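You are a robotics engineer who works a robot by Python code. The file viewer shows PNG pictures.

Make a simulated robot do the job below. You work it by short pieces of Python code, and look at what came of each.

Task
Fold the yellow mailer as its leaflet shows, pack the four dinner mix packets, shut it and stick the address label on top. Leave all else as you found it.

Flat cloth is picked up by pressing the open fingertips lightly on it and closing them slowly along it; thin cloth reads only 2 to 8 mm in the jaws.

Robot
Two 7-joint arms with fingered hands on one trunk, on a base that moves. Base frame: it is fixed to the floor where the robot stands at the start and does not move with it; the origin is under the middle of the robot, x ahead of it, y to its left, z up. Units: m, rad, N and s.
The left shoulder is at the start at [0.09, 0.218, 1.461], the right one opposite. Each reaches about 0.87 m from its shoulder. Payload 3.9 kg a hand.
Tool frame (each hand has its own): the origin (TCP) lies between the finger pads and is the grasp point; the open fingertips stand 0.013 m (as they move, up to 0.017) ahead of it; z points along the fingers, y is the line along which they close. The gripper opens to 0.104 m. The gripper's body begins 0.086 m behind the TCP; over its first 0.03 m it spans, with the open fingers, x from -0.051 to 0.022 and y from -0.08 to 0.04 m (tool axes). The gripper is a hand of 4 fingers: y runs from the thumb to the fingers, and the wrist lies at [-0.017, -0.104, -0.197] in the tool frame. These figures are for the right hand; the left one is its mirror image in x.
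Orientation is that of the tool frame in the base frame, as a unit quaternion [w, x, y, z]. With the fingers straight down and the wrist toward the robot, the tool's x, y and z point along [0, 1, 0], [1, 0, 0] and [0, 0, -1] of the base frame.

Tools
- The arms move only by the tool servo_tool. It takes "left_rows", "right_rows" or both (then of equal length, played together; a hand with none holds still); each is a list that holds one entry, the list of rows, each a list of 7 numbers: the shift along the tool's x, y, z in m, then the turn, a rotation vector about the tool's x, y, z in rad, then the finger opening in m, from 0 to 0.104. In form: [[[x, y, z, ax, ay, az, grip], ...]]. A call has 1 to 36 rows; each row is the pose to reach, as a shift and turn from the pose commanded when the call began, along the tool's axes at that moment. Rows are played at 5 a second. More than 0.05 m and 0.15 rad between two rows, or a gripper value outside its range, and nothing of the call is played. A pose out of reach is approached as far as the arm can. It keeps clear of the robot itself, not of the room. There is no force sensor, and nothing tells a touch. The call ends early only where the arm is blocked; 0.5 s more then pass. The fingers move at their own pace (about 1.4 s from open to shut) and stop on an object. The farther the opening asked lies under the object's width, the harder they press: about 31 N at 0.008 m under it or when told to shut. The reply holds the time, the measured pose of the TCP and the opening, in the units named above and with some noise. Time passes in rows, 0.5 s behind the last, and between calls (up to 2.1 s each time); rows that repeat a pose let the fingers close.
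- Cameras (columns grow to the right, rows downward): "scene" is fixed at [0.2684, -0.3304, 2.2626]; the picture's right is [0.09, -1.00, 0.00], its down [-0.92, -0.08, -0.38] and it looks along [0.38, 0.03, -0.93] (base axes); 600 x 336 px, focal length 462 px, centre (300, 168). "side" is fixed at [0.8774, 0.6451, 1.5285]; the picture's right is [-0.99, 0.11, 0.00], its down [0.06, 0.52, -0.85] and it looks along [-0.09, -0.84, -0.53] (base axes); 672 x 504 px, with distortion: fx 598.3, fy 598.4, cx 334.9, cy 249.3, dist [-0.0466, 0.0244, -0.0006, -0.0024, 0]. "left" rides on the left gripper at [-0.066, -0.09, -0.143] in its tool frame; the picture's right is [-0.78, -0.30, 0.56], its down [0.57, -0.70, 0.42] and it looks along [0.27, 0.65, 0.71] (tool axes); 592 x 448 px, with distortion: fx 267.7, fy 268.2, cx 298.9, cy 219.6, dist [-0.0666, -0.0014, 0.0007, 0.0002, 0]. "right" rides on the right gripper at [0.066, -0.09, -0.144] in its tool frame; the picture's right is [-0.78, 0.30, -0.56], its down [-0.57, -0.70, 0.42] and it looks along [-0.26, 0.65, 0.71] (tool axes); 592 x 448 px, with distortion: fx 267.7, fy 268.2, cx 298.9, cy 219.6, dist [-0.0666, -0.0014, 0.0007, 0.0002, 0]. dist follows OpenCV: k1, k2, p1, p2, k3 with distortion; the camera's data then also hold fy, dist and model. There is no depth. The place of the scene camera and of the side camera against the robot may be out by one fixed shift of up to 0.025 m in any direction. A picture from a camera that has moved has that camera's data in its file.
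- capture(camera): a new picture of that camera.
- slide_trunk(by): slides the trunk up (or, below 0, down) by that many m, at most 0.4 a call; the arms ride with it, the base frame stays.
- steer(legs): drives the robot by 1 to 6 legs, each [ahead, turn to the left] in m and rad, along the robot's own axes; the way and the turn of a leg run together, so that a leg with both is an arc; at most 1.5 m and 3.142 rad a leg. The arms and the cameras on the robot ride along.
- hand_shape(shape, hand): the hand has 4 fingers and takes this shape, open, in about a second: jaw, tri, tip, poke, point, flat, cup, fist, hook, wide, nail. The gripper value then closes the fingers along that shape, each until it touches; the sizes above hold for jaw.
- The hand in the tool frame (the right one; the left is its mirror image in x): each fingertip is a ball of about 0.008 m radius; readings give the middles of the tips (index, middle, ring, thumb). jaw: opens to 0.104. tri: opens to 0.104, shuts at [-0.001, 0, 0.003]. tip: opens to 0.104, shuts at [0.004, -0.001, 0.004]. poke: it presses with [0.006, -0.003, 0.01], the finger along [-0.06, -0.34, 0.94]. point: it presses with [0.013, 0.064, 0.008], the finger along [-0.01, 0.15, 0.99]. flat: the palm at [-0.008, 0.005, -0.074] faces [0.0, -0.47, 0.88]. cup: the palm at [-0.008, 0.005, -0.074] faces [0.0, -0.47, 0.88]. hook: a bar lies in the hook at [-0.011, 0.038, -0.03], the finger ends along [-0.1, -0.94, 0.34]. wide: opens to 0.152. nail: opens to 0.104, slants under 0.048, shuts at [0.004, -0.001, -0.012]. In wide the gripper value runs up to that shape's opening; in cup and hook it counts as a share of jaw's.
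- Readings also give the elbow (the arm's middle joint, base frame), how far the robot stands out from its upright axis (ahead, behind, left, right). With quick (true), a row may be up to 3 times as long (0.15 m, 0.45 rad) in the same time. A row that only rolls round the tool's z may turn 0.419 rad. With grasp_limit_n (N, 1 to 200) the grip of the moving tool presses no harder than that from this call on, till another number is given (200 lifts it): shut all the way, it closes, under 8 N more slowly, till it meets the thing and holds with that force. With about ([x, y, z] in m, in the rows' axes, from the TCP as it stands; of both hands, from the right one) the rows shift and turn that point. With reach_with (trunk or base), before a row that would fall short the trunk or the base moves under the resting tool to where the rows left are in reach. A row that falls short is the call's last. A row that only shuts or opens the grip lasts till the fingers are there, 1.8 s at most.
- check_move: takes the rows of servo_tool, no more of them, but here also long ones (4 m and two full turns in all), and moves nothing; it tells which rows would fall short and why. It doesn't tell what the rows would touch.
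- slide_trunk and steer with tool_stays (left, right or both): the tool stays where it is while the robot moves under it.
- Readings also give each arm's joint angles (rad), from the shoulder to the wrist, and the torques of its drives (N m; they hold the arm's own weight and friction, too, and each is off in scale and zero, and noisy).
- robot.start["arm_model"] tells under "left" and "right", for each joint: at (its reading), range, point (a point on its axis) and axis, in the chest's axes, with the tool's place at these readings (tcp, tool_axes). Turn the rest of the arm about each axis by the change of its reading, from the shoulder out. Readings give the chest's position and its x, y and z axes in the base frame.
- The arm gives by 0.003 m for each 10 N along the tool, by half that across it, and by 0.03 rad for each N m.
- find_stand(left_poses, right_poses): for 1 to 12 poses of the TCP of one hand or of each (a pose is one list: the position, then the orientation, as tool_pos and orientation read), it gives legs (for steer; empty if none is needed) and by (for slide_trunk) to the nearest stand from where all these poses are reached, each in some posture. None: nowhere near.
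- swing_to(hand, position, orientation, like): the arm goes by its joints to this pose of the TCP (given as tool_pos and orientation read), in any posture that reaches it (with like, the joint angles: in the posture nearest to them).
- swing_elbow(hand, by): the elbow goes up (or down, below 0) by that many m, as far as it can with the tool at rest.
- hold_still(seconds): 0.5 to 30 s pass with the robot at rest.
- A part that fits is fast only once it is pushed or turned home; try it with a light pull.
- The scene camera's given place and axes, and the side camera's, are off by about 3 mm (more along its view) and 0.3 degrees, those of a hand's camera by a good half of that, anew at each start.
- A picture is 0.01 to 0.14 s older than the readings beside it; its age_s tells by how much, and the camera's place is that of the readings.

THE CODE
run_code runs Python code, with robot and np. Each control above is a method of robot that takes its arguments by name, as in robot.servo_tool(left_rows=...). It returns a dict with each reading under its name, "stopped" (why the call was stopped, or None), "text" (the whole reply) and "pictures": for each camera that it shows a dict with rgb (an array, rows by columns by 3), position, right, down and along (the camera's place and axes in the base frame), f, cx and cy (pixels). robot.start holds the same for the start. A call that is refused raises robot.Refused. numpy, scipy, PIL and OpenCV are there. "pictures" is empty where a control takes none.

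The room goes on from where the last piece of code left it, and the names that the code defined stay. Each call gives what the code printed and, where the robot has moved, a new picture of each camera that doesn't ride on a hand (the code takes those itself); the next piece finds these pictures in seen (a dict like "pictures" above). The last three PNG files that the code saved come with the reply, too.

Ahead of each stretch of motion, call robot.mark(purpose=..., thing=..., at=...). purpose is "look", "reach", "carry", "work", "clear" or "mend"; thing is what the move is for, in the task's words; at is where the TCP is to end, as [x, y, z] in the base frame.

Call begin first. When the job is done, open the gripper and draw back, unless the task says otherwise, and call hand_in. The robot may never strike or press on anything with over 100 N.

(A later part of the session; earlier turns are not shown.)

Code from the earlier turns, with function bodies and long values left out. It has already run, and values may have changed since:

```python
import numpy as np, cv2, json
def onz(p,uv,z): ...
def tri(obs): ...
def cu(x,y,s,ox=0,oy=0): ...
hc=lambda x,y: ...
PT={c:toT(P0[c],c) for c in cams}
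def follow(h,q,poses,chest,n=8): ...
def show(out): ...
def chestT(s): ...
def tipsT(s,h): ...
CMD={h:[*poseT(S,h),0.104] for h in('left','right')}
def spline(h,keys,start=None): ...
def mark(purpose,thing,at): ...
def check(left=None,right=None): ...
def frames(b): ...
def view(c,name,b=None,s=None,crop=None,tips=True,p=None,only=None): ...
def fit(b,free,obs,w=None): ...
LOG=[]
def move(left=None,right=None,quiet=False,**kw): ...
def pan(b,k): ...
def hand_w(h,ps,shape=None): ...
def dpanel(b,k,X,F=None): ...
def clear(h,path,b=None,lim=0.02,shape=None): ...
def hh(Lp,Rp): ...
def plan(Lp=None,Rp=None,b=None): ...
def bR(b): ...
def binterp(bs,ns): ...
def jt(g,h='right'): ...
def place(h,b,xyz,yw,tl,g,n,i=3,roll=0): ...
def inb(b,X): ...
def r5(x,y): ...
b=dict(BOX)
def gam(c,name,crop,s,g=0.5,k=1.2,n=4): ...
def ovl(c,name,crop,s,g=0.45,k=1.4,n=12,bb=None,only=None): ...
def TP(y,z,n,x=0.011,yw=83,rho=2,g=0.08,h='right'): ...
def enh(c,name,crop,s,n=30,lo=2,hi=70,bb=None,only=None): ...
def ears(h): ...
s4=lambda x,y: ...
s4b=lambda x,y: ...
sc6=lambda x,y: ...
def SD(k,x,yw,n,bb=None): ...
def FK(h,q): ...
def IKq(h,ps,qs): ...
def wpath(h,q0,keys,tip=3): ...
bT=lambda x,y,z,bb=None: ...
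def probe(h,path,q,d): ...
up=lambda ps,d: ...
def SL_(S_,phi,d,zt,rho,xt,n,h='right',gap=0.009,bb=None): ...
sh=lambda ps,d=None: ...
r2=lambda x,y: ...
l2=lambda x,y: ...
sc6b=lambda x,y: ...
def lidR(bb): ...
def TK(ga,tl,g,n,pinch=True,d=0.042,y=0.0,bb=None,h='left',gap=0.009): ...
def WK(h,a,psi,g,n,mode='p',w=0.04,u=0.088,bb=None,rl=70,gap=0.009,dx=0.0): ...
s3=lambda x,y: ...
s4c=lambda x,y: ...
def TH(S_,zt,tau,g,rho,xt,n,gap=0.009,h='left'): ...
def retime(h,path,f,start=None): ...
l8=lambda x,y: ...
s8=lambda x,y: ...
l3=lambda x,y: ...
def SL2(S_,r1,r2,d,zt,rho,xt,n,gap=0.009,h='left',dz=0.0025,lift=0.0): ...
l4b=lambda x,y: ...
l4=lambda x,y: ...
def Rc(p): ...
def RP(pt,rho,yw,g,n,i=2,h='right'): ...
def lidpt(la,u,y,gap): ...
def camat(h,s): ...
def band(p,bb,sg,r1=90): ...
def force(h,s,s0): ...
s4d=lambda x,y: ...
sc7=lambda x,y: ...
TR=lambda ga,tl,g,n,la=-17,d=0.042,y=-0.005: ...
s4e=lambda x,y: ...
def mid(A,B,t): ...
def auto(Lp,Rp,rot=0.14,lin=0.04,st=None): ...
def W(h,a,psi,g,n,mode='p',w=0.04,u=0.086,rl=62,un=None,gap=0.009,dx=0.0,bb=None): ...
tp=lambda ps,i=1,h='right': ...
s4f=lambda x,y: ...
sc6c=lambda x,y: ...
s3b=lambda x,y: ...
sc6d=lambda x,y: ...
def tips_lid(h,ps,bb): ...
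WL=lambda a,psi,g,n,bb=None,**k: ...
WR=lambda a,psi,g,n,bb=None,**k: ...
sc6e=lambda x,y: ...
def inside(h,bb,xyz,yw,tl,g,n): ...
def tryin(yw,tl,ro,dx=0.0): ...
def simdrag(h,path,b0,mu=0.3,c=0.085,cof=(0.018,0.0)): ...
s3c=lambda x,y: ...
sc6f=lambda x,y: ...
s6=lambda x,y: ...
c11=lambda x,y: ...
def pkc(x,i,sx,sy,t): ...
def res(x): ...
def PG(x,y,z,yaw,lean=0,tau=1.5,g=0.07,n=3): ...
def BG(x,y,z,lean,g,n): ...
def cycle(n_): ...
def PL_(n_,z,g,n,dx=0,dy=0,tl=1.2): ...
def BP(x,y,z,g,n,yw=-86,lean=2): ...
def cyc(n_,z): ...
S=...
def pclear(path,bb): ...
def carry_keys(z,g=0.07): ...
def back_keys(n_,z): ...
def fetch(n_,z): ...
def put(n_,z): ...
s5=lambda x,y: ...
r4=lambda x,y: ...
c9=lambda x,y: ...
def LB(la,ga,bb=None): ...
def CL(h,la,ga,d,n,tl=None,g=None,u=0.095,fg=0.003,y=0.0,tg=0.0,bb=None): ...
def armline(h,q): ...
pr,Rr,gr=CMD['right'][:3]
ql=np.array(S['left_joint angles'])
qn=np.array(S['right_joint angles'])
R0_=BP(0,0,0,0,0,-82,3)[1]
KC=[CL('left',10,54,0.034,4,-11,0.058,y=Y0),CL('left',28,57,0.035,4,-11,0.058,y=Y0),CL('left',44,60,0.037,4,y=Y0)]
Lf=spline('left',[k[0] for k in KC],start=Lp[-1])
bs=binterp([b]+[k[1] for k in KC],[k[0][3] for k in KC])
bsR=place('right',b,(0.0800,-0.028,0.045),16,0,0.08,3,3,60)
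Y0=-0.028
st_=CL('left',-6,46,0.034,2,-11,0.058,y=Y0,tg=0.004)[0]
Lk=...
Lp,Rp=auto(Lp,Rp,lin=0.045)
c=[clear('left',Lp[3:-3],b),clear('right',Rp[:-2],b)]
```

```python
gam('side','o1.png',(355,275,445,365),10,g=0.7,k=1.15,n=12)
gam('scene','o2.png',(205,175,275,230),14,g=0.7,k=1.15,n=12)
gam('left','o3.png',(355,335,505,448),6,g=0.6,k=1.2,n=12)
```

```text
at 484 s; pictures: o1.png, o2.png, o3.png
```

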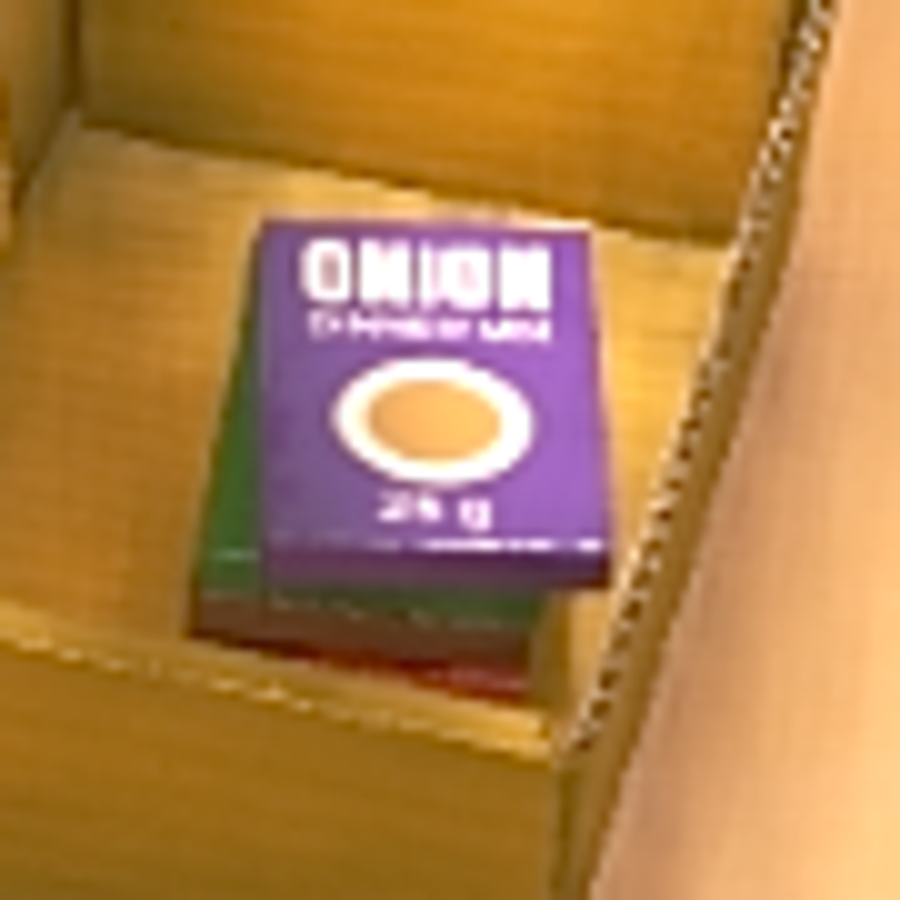

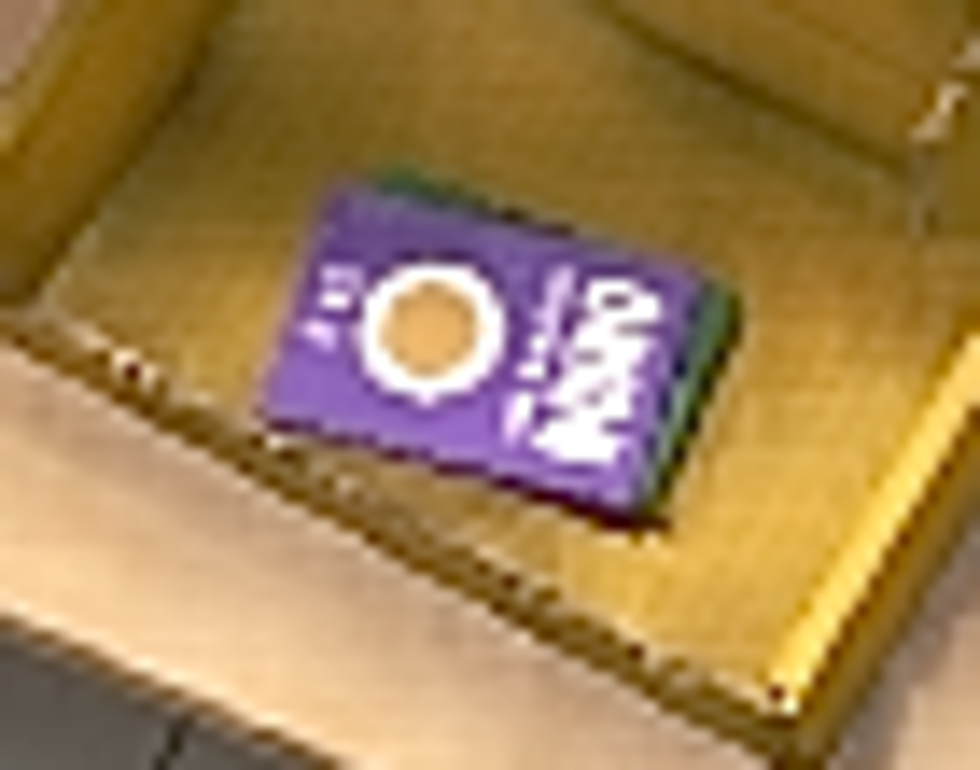

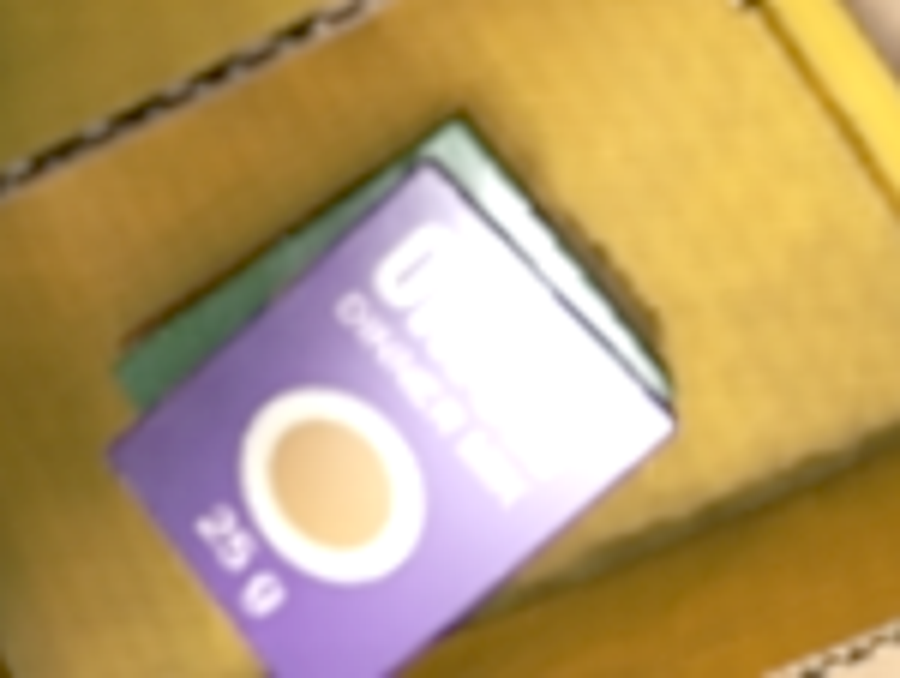

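```python
s10=lambda x,y: cu(x,y,10,355,275); c14=lambda x,y: cu(x,y,14,205,175); l6=lambda x,y: cu(x,y,6,355,335)
Ps,Pc,Pl=PT['side'],PT['scene'],PT['left']
for n_,obs in [('front-left',[(Ps,s10(612,548)),(Pc,c14(252,415))]),('front-right',[(Ps,s10(592,226)),(Pc,c14(632,512)),(Pl,l6(676,428))]),('back-left',[(Ps,s10(264,540)),(Pc,c14(334,180)),(Pl,l6(106,452))]),('back-right',[(Ps,s10(262,219)),(Pc,c14(708,272)),(Pl,l6(424,160))])]:
    X,e=tri(obs); print(n_,inb(b,X).round(4),e)
for P_,uv in[(Ps,s10(582,752)),(Ps,s10(636,600)),(Ps,s10(720,340)),(Ps,s10(816,30)),(Pc,c14(130,368)),(Pc,c14(635,650)),(Pl,l6(860,650))]: print(inb(b,onz(P_,uv,0.0645)).round(4))
```

```text
front-left [-0.0621  0.0319  0.039 ] [array([0.4, 0.2]), array([ 0.1, -0.2])]
front-right [-0.0408 -0.0509  0.0373] [array([-0.5,  0.4]), array([ 0.2, -0.3]), array([1.5, 1.6])]
back-left [-0.008   0.0446  0.0372] [array([-0.6,  0.1]), array([0.3, 0.1]), array([0.1, 1.4])]
back-right [ 0.0129 -0.0371  0.037 ] [array([-0.7,  0. ]), array([-0., -0.]), array([0.9, 0.9])]
[-0.0703  0.1084  0.0645]
[-0.0712  0.0733  0.0645]
[-0.0717  0.0078  0.0645]
[-0.0718 -0.081   0.0645]
[-0.0714  0.0522  0.0645]
[-0.0729 -0.0737  0.0645]
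[-0.0687 -0.0603  0.0645]
at 484 s; pictures: none, as the robot has not moved
```

```python
b.update(x=0.0035,F=87.5)
KC=[CL('left',10,54,0.035,4,-11,0.058,y=Y0),CL('left',28,57,0.036,4,-11,0.058,y=Y0),CL('left',44,60,0.038,4,y=Y0)]
Lf=spline('left',[k[0] for k in KC]); bs=binterp([b]+[k[1] for k in KC],[k[0][3] for k in KC])
plan(Lf,None,bs); clear('right',[CMD['right']]*len(bs),bs)
mark('work','yellow mailer: shut the lid, wings inside',Lf[-1][0])
r=move(Lf,None,grasp_limit_n=28)
bb=KC[-1][1]
view('left','o1.png',bb,2); view('right','o2.png',bb,2); ovl('side','o3.png',(270,170,490,400),4,g=0.8,k=1.2,n=4,bb=bb)
```

```text
left n 12 steps [0.018 0.001]
  err 0.000 ymin 0.20 marg 0.61
  q [ 1.6   0.36 -1.73  1.71  1.05 -1.14  1.75] err 0.000 elb [-0.16  0.54  0.49] wr [-0.09  0.22  0.36] ymin 0.21 marg 0.76 j2
every row is in reach
left 
  left near: tuck -0mm(ttip@9), lid 3mm(itip@11)
  hand-hand (np.float64(0.069), 'ipip', 'cam', 9)
  right near: table 8mm(rtip@0), B 4mm(ttip@0), lid 6mm(tm@0), wR 19mm(tp@0)
t 487.0 stopped None chest [-0.529  0.319  0.467]
left tri [-0.0247  0.1942  0.1535] [ -5.2 -10.8   0.3] w 0.0573 dev [-1.7 -0.   1.4] [ 0.3 -0.1 -0.3] elb [-0.16  0.54  0.5 ] q [1.63, 0.367, -1.751, 1.728, 1.065, -1.126, 1.765]
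   tips [[0.0083, 0.181, 0.143], [0.0118, 0.2027, 0.1429], [-0.0178, 0.2237, 0.2079], [-0.0619, 0.1975, 0.157]]
right wide [0.1286 0.193  0.0475] [11.2 -0.2 59.7] w 0.0789 dev [-0.5 -0.2  1.8] [-0.3  0.2  0.1] elb [-0.22 -0.04  0.34] q [0.908, 0.77, -1.723, 0.888, 0.515, 0.707, 1.991]
   tips [[0.1731, 0.2115, 0.0549], [0.1768, 0.2002, 0.0355], [0.179, 0.1857, 0.018], [0.0809, 0.1864, 0.0459]]
at 487 s; pictures: scene, side, o1.png, o2.png, o3.png
```

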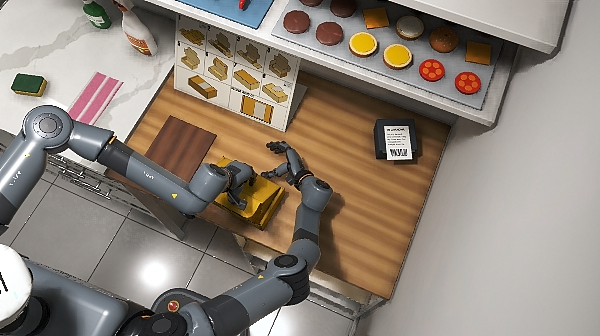

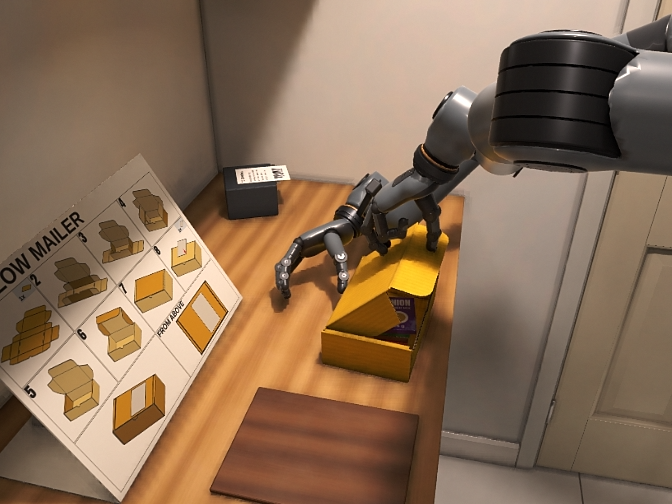

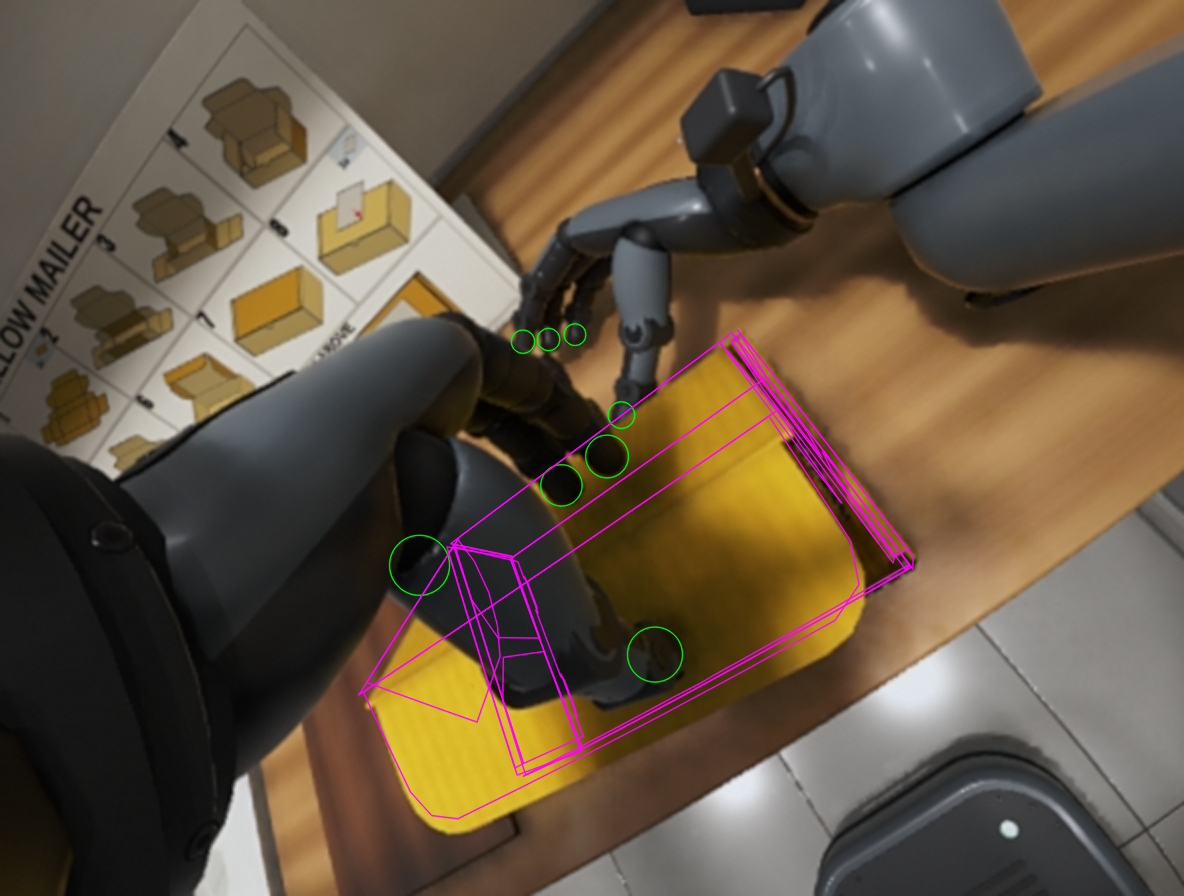

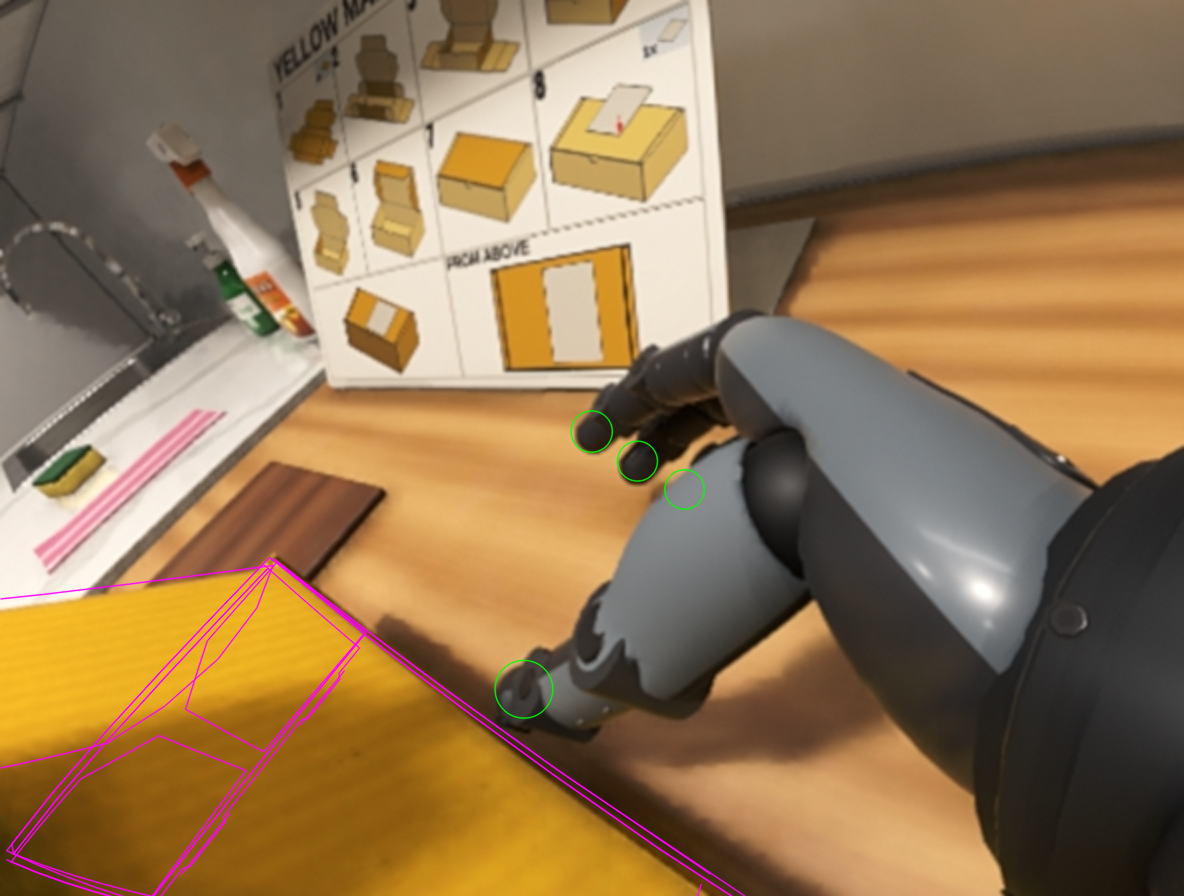

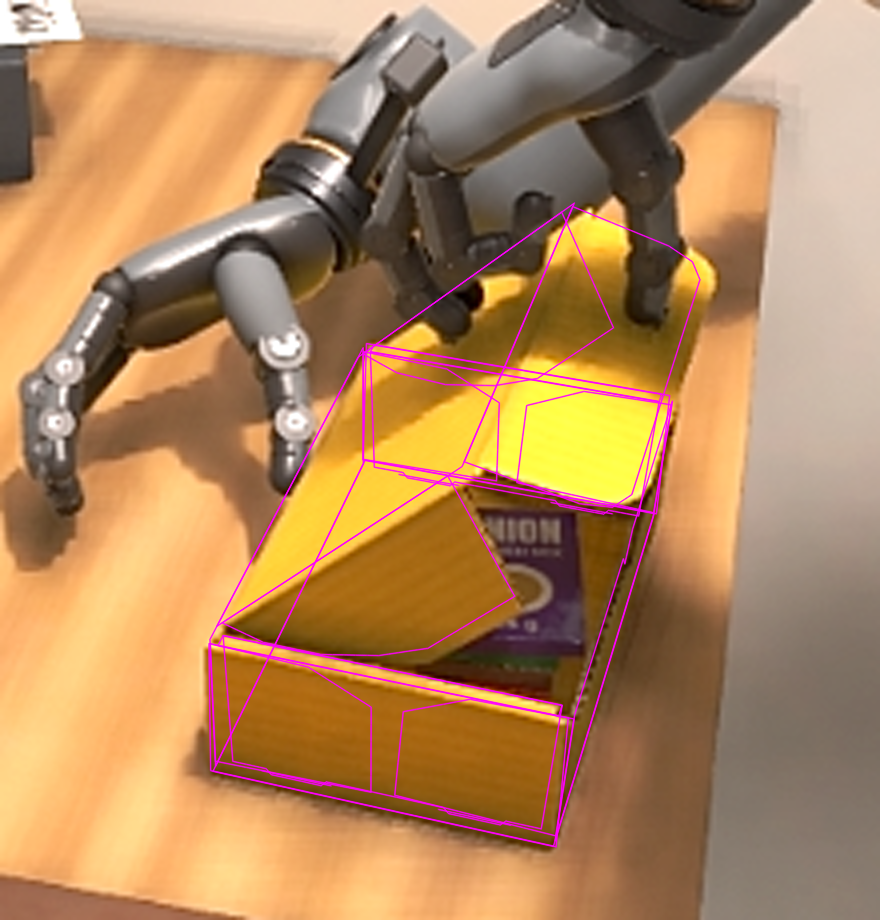

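```python
gam('side','o1.png',(310,210,460,390),6,g=0.9,k=1.0,n=12)
gam('left','o2.png',(170,150,480,430),4,g=0.8,k=1.1,n=8)
gam('scene','o3.png',(190,145,295,236),10,g=0.8,k=1.1,n=12)
```

```text
at 487 s; pictures: o1.png, o2.png, o3.png
```

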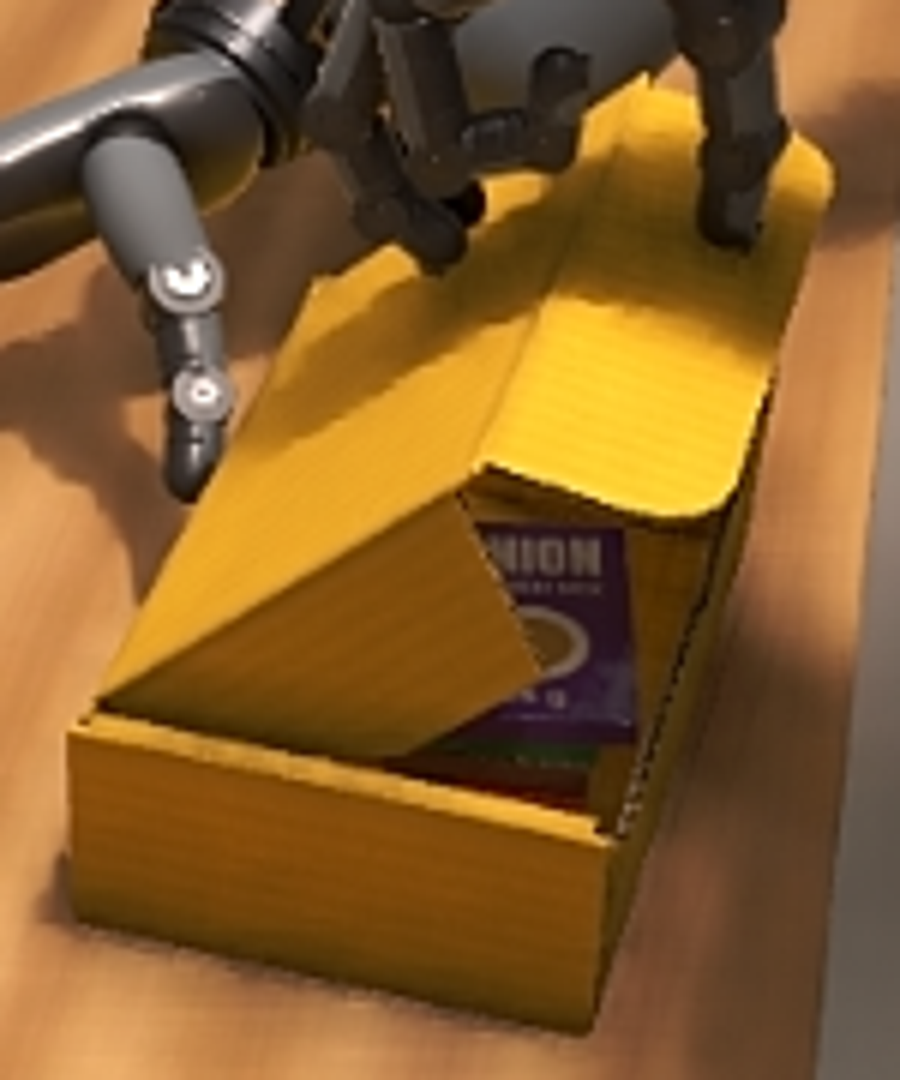

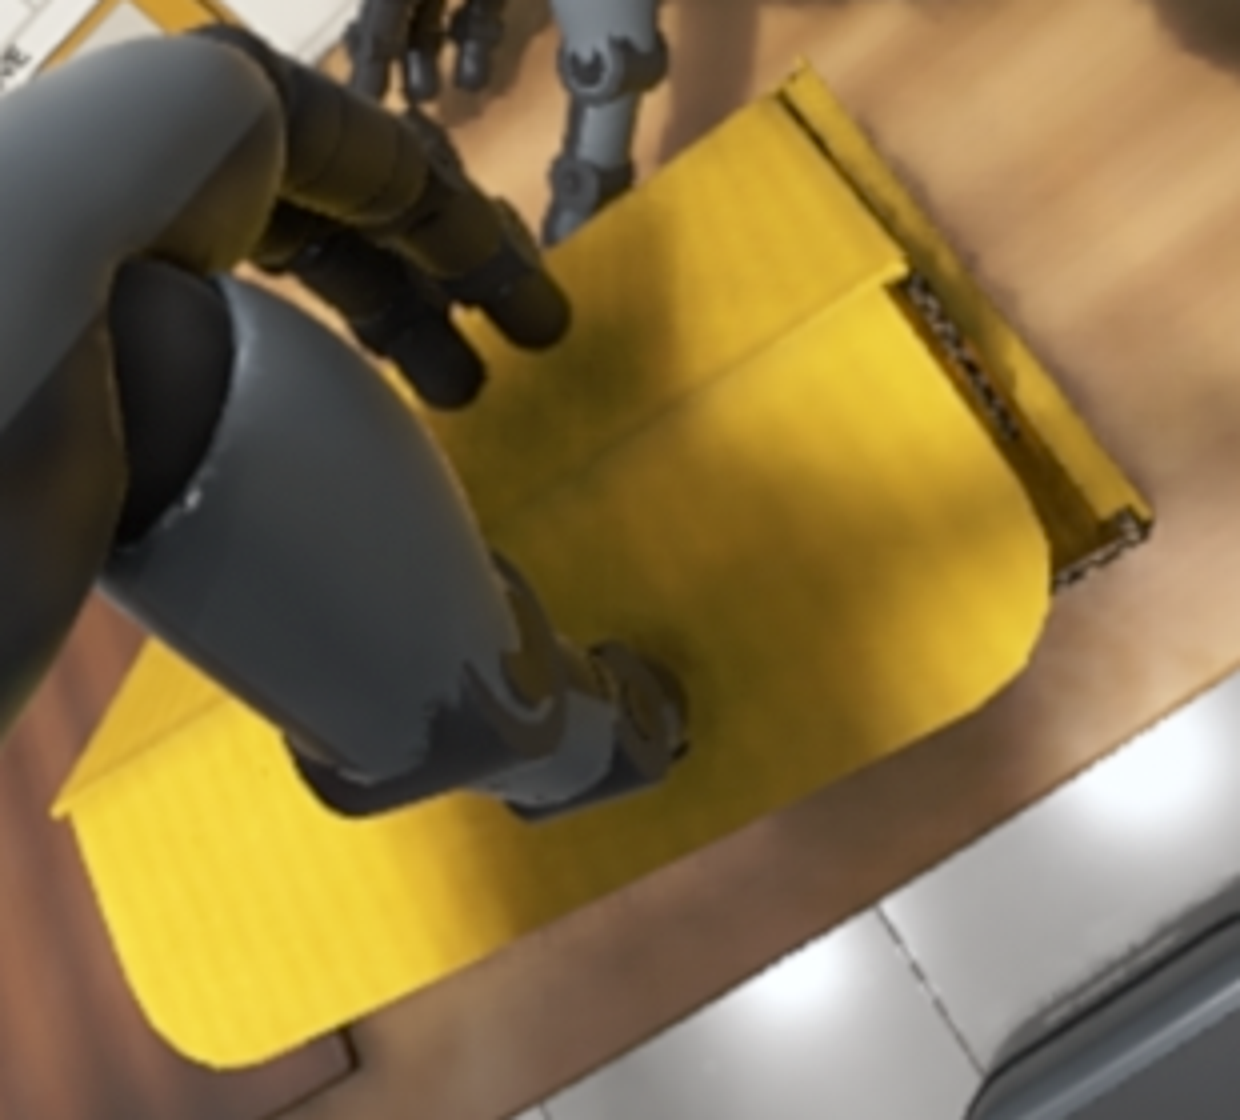

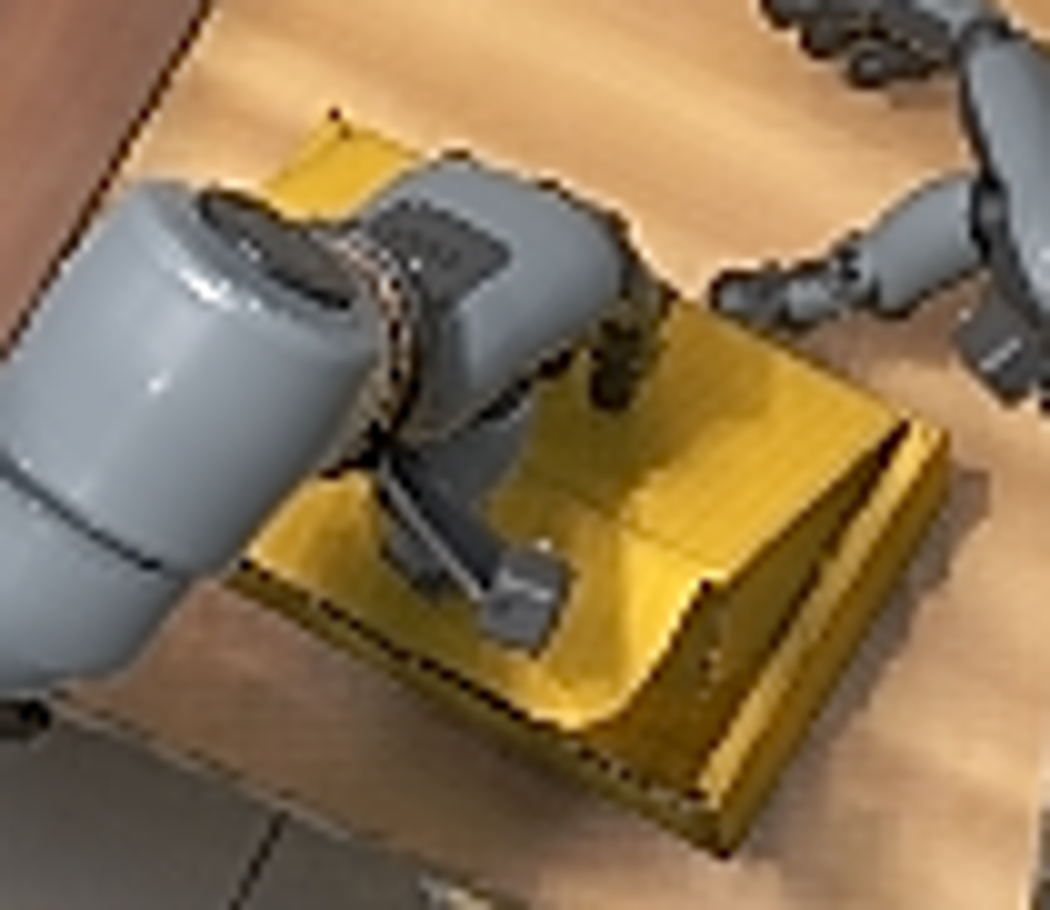

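```python
s6b=lambda x,y: cu(x,y,6,310,210); l4b=lambda x,y: cu(x,y,4,170,150); c10=lambda x,y: cu(x,y,10,190,145)
bb=LB(47,54)
fit(bb,['x','y','yaw','lid','tuck','wL'],[('side','lid',(0.258,0.097),s6b(477,471)),('side','lid',(0.258,-0.097),s6b(646,76)),('side','wL',(0.232,0.151),s6b(541,674)),('side','tuck',(0.311,0.087),s6b(706,514)),('side','tuck',(0.311,-0.087),s6b(824,155)),('side','SL',(0.0675,0.108),s6b(78,916)),('side','SL',(-0.0675,0.108),s6b(591,1030)),('side','SL',(-0.0675,0.171),s6b(612,842)),
 ('left','lid',(0.258,0.097),l4b(52,814)),('left','lid',(0.258,-0.097),l4b(907,272)),('left','tuck',(0.311,0.087),l4b(182,1058)),('left','tuck',(0.316,-0.076),l4b(1028,665)),('left','lid',(0.129,-0.097),l4b(776,98)),('scene','lid',(0.258,-0.097),c10(716,585)),('scene','SR',(-0.0675,-0.108),c10(728,856))])
def thumb_on(bb,h='left'):
    ht,dv,nt,_=pan(bb,'tuck'); hl,du,nl,_=pan(bb,'lid'); t=tipsT(S,h)
    print('la',round(bb['lid']+bb['B']-90,1),'ga',round(bb['tuck'],1),'thumb d,gap',((t[3]-ht)@dv).round(4),((t[3]-ht)@nt).round(4),'fingers u,gap',((t[0]-hl)@du).round(4),((t[0]-hl)@nl).round(4),'edge',inb(bb,ht+0.058*dv).round(4),'radius',np.linalg.norm(ht+0.058*dv-hl).round(4))
thumb_on(bb)
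print(force('left',S,LOG[-2][0]))
ovl('side','o1.png',(310,210,460,390),6,g=0.9,k=1.0,n=4,bb=bb)
```

```text
{'x': 0.0005, 'y': 0.2195, 'yaw': -5.8, 'lid': 47.3, 'tuck': 53.9, 'wL': 93.5} res [1.  0.1 0.2 1.3 0.6 0.8 1.3 0.9 1.3 2.7 1.3 7.3 1.7 0.9 1.7]
la 45.8 ga 53.9 thumb d,gap 0.0347 0.0085 fingers u,gap 0.0952 0.0168 edge [-0.0814  0.      0.1448] radius 0.1698
[-1.7 -1.7 -5.8]
at 487 s; pictures: o1.png
```

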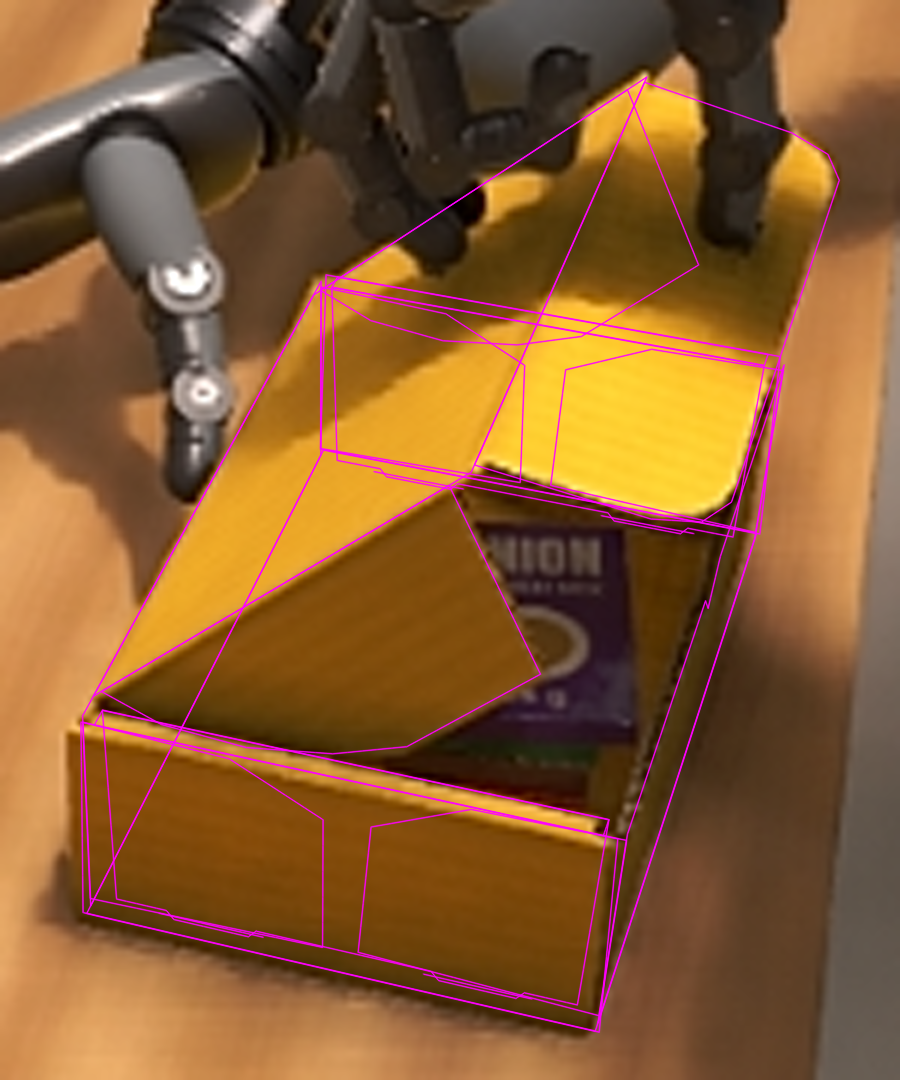

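```python
b.update(x=0.003,y=0.22,yaw=-5.2,B=90.8,wL=94)
bn=LB(45.8,54); thumb_on(bn); print(inb(b,tipsT(S,'right')[3]))
pr,Rr,gr=CMD['right'][:3]
Rp=spline('right',[(pr-0.0058*bR(b)[:,0],Rr,gr,2)])
KC=[CL('left',46.5,66,0.035,3,y=Y0,fg=0.006),CL('left',48,88,0.034,4,y=Y0,fg=0.005)]
Lf=spline('left',[k[0] for k in KC]); bs=binterp([bn]+[k[1] for k in KC],[k[0][3] for k in KC])
plan(Lf,Rp,bs); print([round(x[2],4) for x in Lf],CMD['left'][2])
r=move(Lf,Rp)
bb=KC[-1][1]
view('left','o1.png',bb,2); ovl('side','o2.png',(310,210,460,390),6,g=0.9,k=1.0,n=4,bb=bb); thumb_on(bb)
```

```text
la 45.8 ga 54 thumb d,gap 0.0348 0.0086 fingers u,gap 0.0954 0.0167 edge [-0.084   0.      0.1446] radius 0.1697
[ 0.08064083 -0.02638495  0.04594092]
left n 7 steps [0.003 0.065]
  err 0.000 ymin 0.21 marg 0.67
  q [ 1.61  0.34 -1.9   1.83  0.62 -1.22  2.1 ] err 0.000 elb [-0.16  0.53  0.48] wr [-0.15  0.22  0.32] ymin 0.22 marg 0.67 j3
right n 7 steps [0.003 0.   ]
  err 0.000 ymin -0.05 marg 0.85
  q [ 0.9   0.78 -1.71  0.92  0.52  0.7   1.97] err 0.000 elb [-0.22 -0.04  0.34] wr [ 0.06 -0.    0.13] ymin -0.05 marg 0.86 j3
every row is in reach
left 
  left near: lid 5mm(itip@6), tuck -1mm(ttip@0)
  right near: table 8mm(rtip@0), B 1mm(ttip@1), lid 3mm(tm@1)
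  hand-hand (np.float64(0.07), 'ipip', 'cam', 1)
[0.057, 0.0563, 0.0555, 0.0541, 0.052, 0.0502, 0.0494] 0.057298192425263614
t 488.8 stopped None chest [-0.529  0.319  0.467]
left tri [-0.0294  0.1958  0.139 ] [-5.4  6.9  0.1] w 0.0524 dev [-1.7  1.1  0.2] [ 0.1  0.  -0.2] elb [-0.16  0.53  0.49] q [1.609, 0.342, -1.895, 1.843, 0.618, -1.227, 2.103]
   tips [[0.0032, 0.1831, 0.139], [0.0055, 0.2036, 0.1386], [-0.039, 0.2271, 0.192], [-0.0671, 0.1992, 0.1318]]
right wide [0.1221 0.1928 0.0465] [11.2 -0.2 59.6] w 0.0796 dev [-1.3 -1.   0.8] [-0.4  0.1  0.1] elb [-0.22 -0.05  0.34] q [0.899, 0.791, -1.709, 0.927, 0.511, 0.691, 1.976]
   tips [[0.1666, 0.2112, 0.0539], [0.1703, 0.1999, 0.0345], [0.1725, 0.1854, 0.017], [0.0743, 0.1862, 0.0449]]
la 48.0 ga 88 thumb d,gap 0.0398 0.0139 fingers u,gap 0.096 0.0139 edge [-0.0705  0.      0.1091] radius 0.1433
at 489 s; pictures: scene, side, o1.png, o2.png
```

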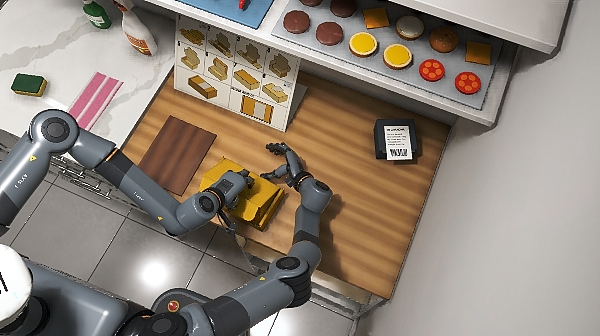

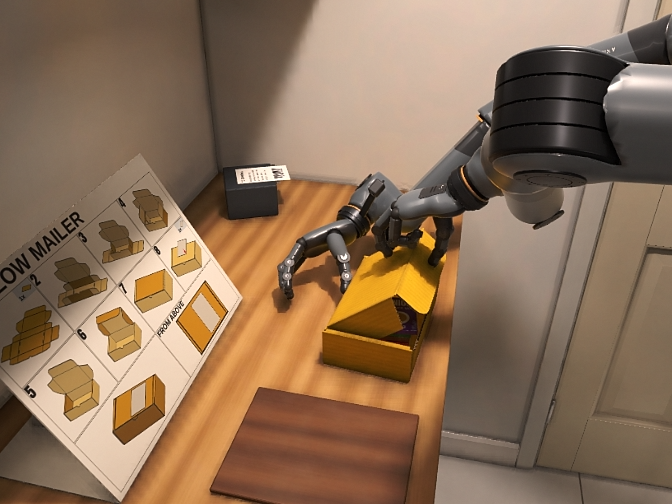

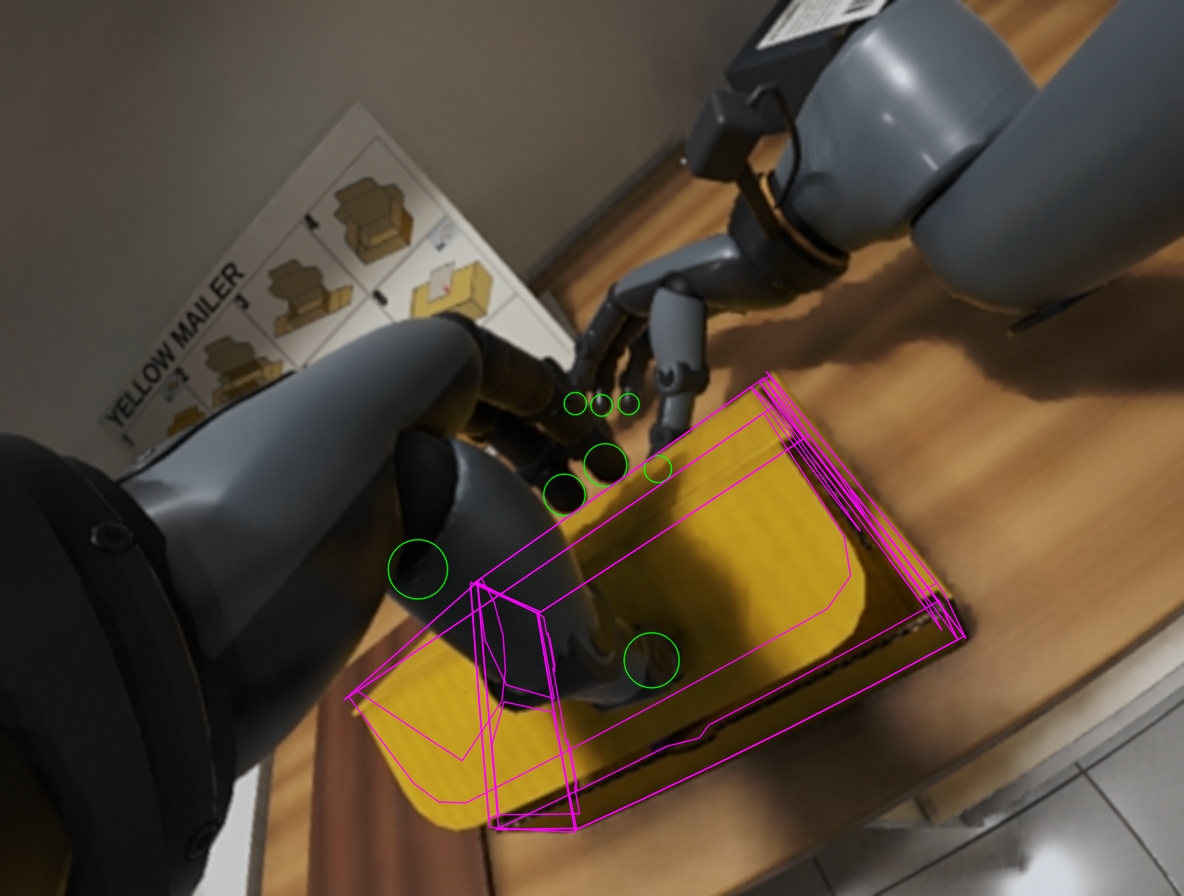

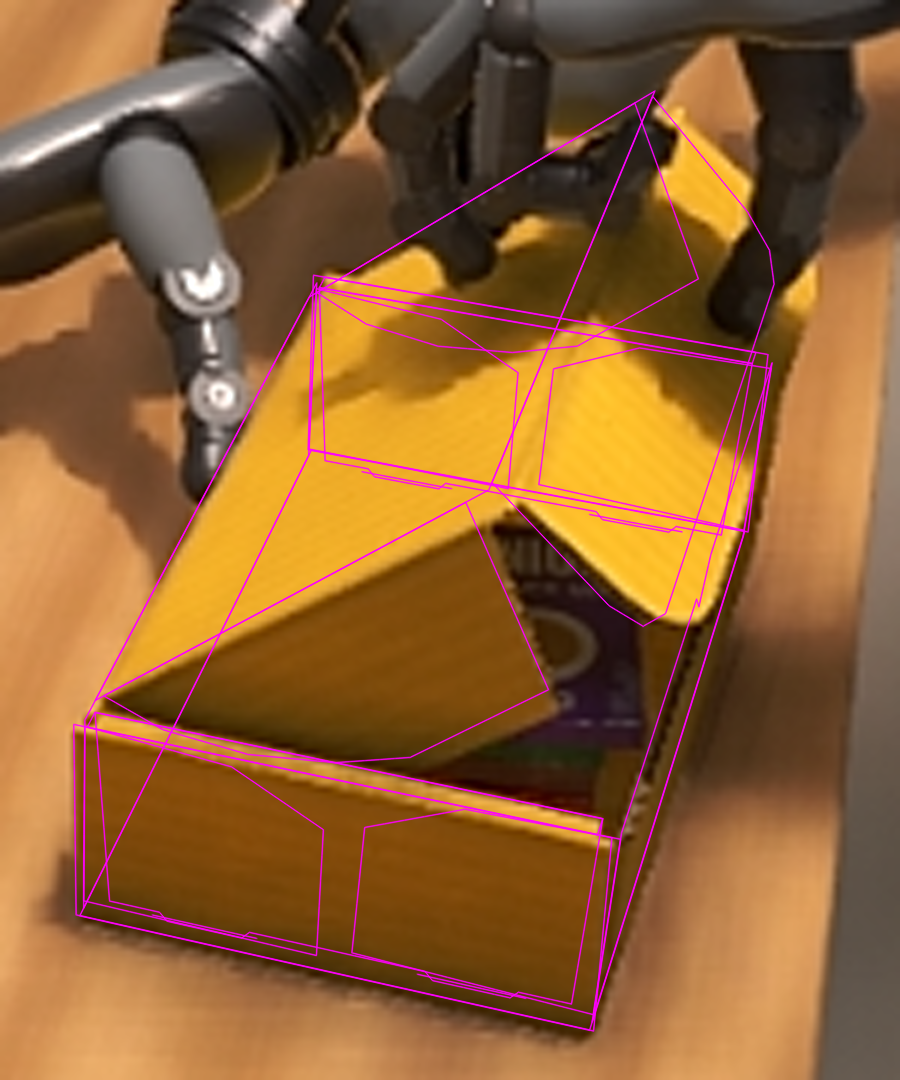

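```python
bb=LB(51,77)
fit(bb,['x','lid','tuck'],[('side','lid',(0.258,0.097),s6b(512,511)),('side','lid',(0.258,-0.097),s6b(668,106)),('side','wL',(0.232,0.151),s6b(558,708)),('side','tuck',(0.311,0.087),s6b(686,626)),('side','SL',(-0.0675,0.108),s6b(596,1031)),('side','lid',(0.129,0.097),s6b(104,697)),
 ('left','lid',(0.258,0.097),hc(353,714)),('left','tuck',(0.311,0.087),hc(432,822)),('left','tuck',(0.311,-0.087),hc(862,612))])
thumb_on(bb); print(S['left_fingertips'],jt(CMD['left'][2],'left')); print(inb(b,tipsT(S,'right')[3]))
ovl('side','o2.png',(310,210,460,390),6,g=0.9,k=1.0,n=4,bb=bb); view('left','o1.png',bb,2)
```

```text
{'x': 0.002, 'lid': 49.7, 'tuck': 76.2} res [0.8 0.3 0.4 0.2 0.2 0.8 0.5 4.5 4.5]
la 50.5 ga 76.2 thumb d,gap 0.0354 0.0078 fingers u,gap 0.0945 0.0186 edge [-0.0804 -0.      0.112 ] radius 0.1536
[[-0.0096, 0.0335, 0.004], [0.011, 0.0338, 0.0045], [0.0303, -0.006, -0.0541], [-0.0002, -0.0384, 0.0026]] [[-0.00937538  0.032704    0.004     ]
 [ 0.011       0.032704    0.004     ]
 [ 0.03237538  0.032704    0.        ]
 [-0.         -0.032704    0.00204985]]
[ 0.07411542 -0.02722968  0.04492626]
at 489 s; pictures: o2.png, o1.png
```

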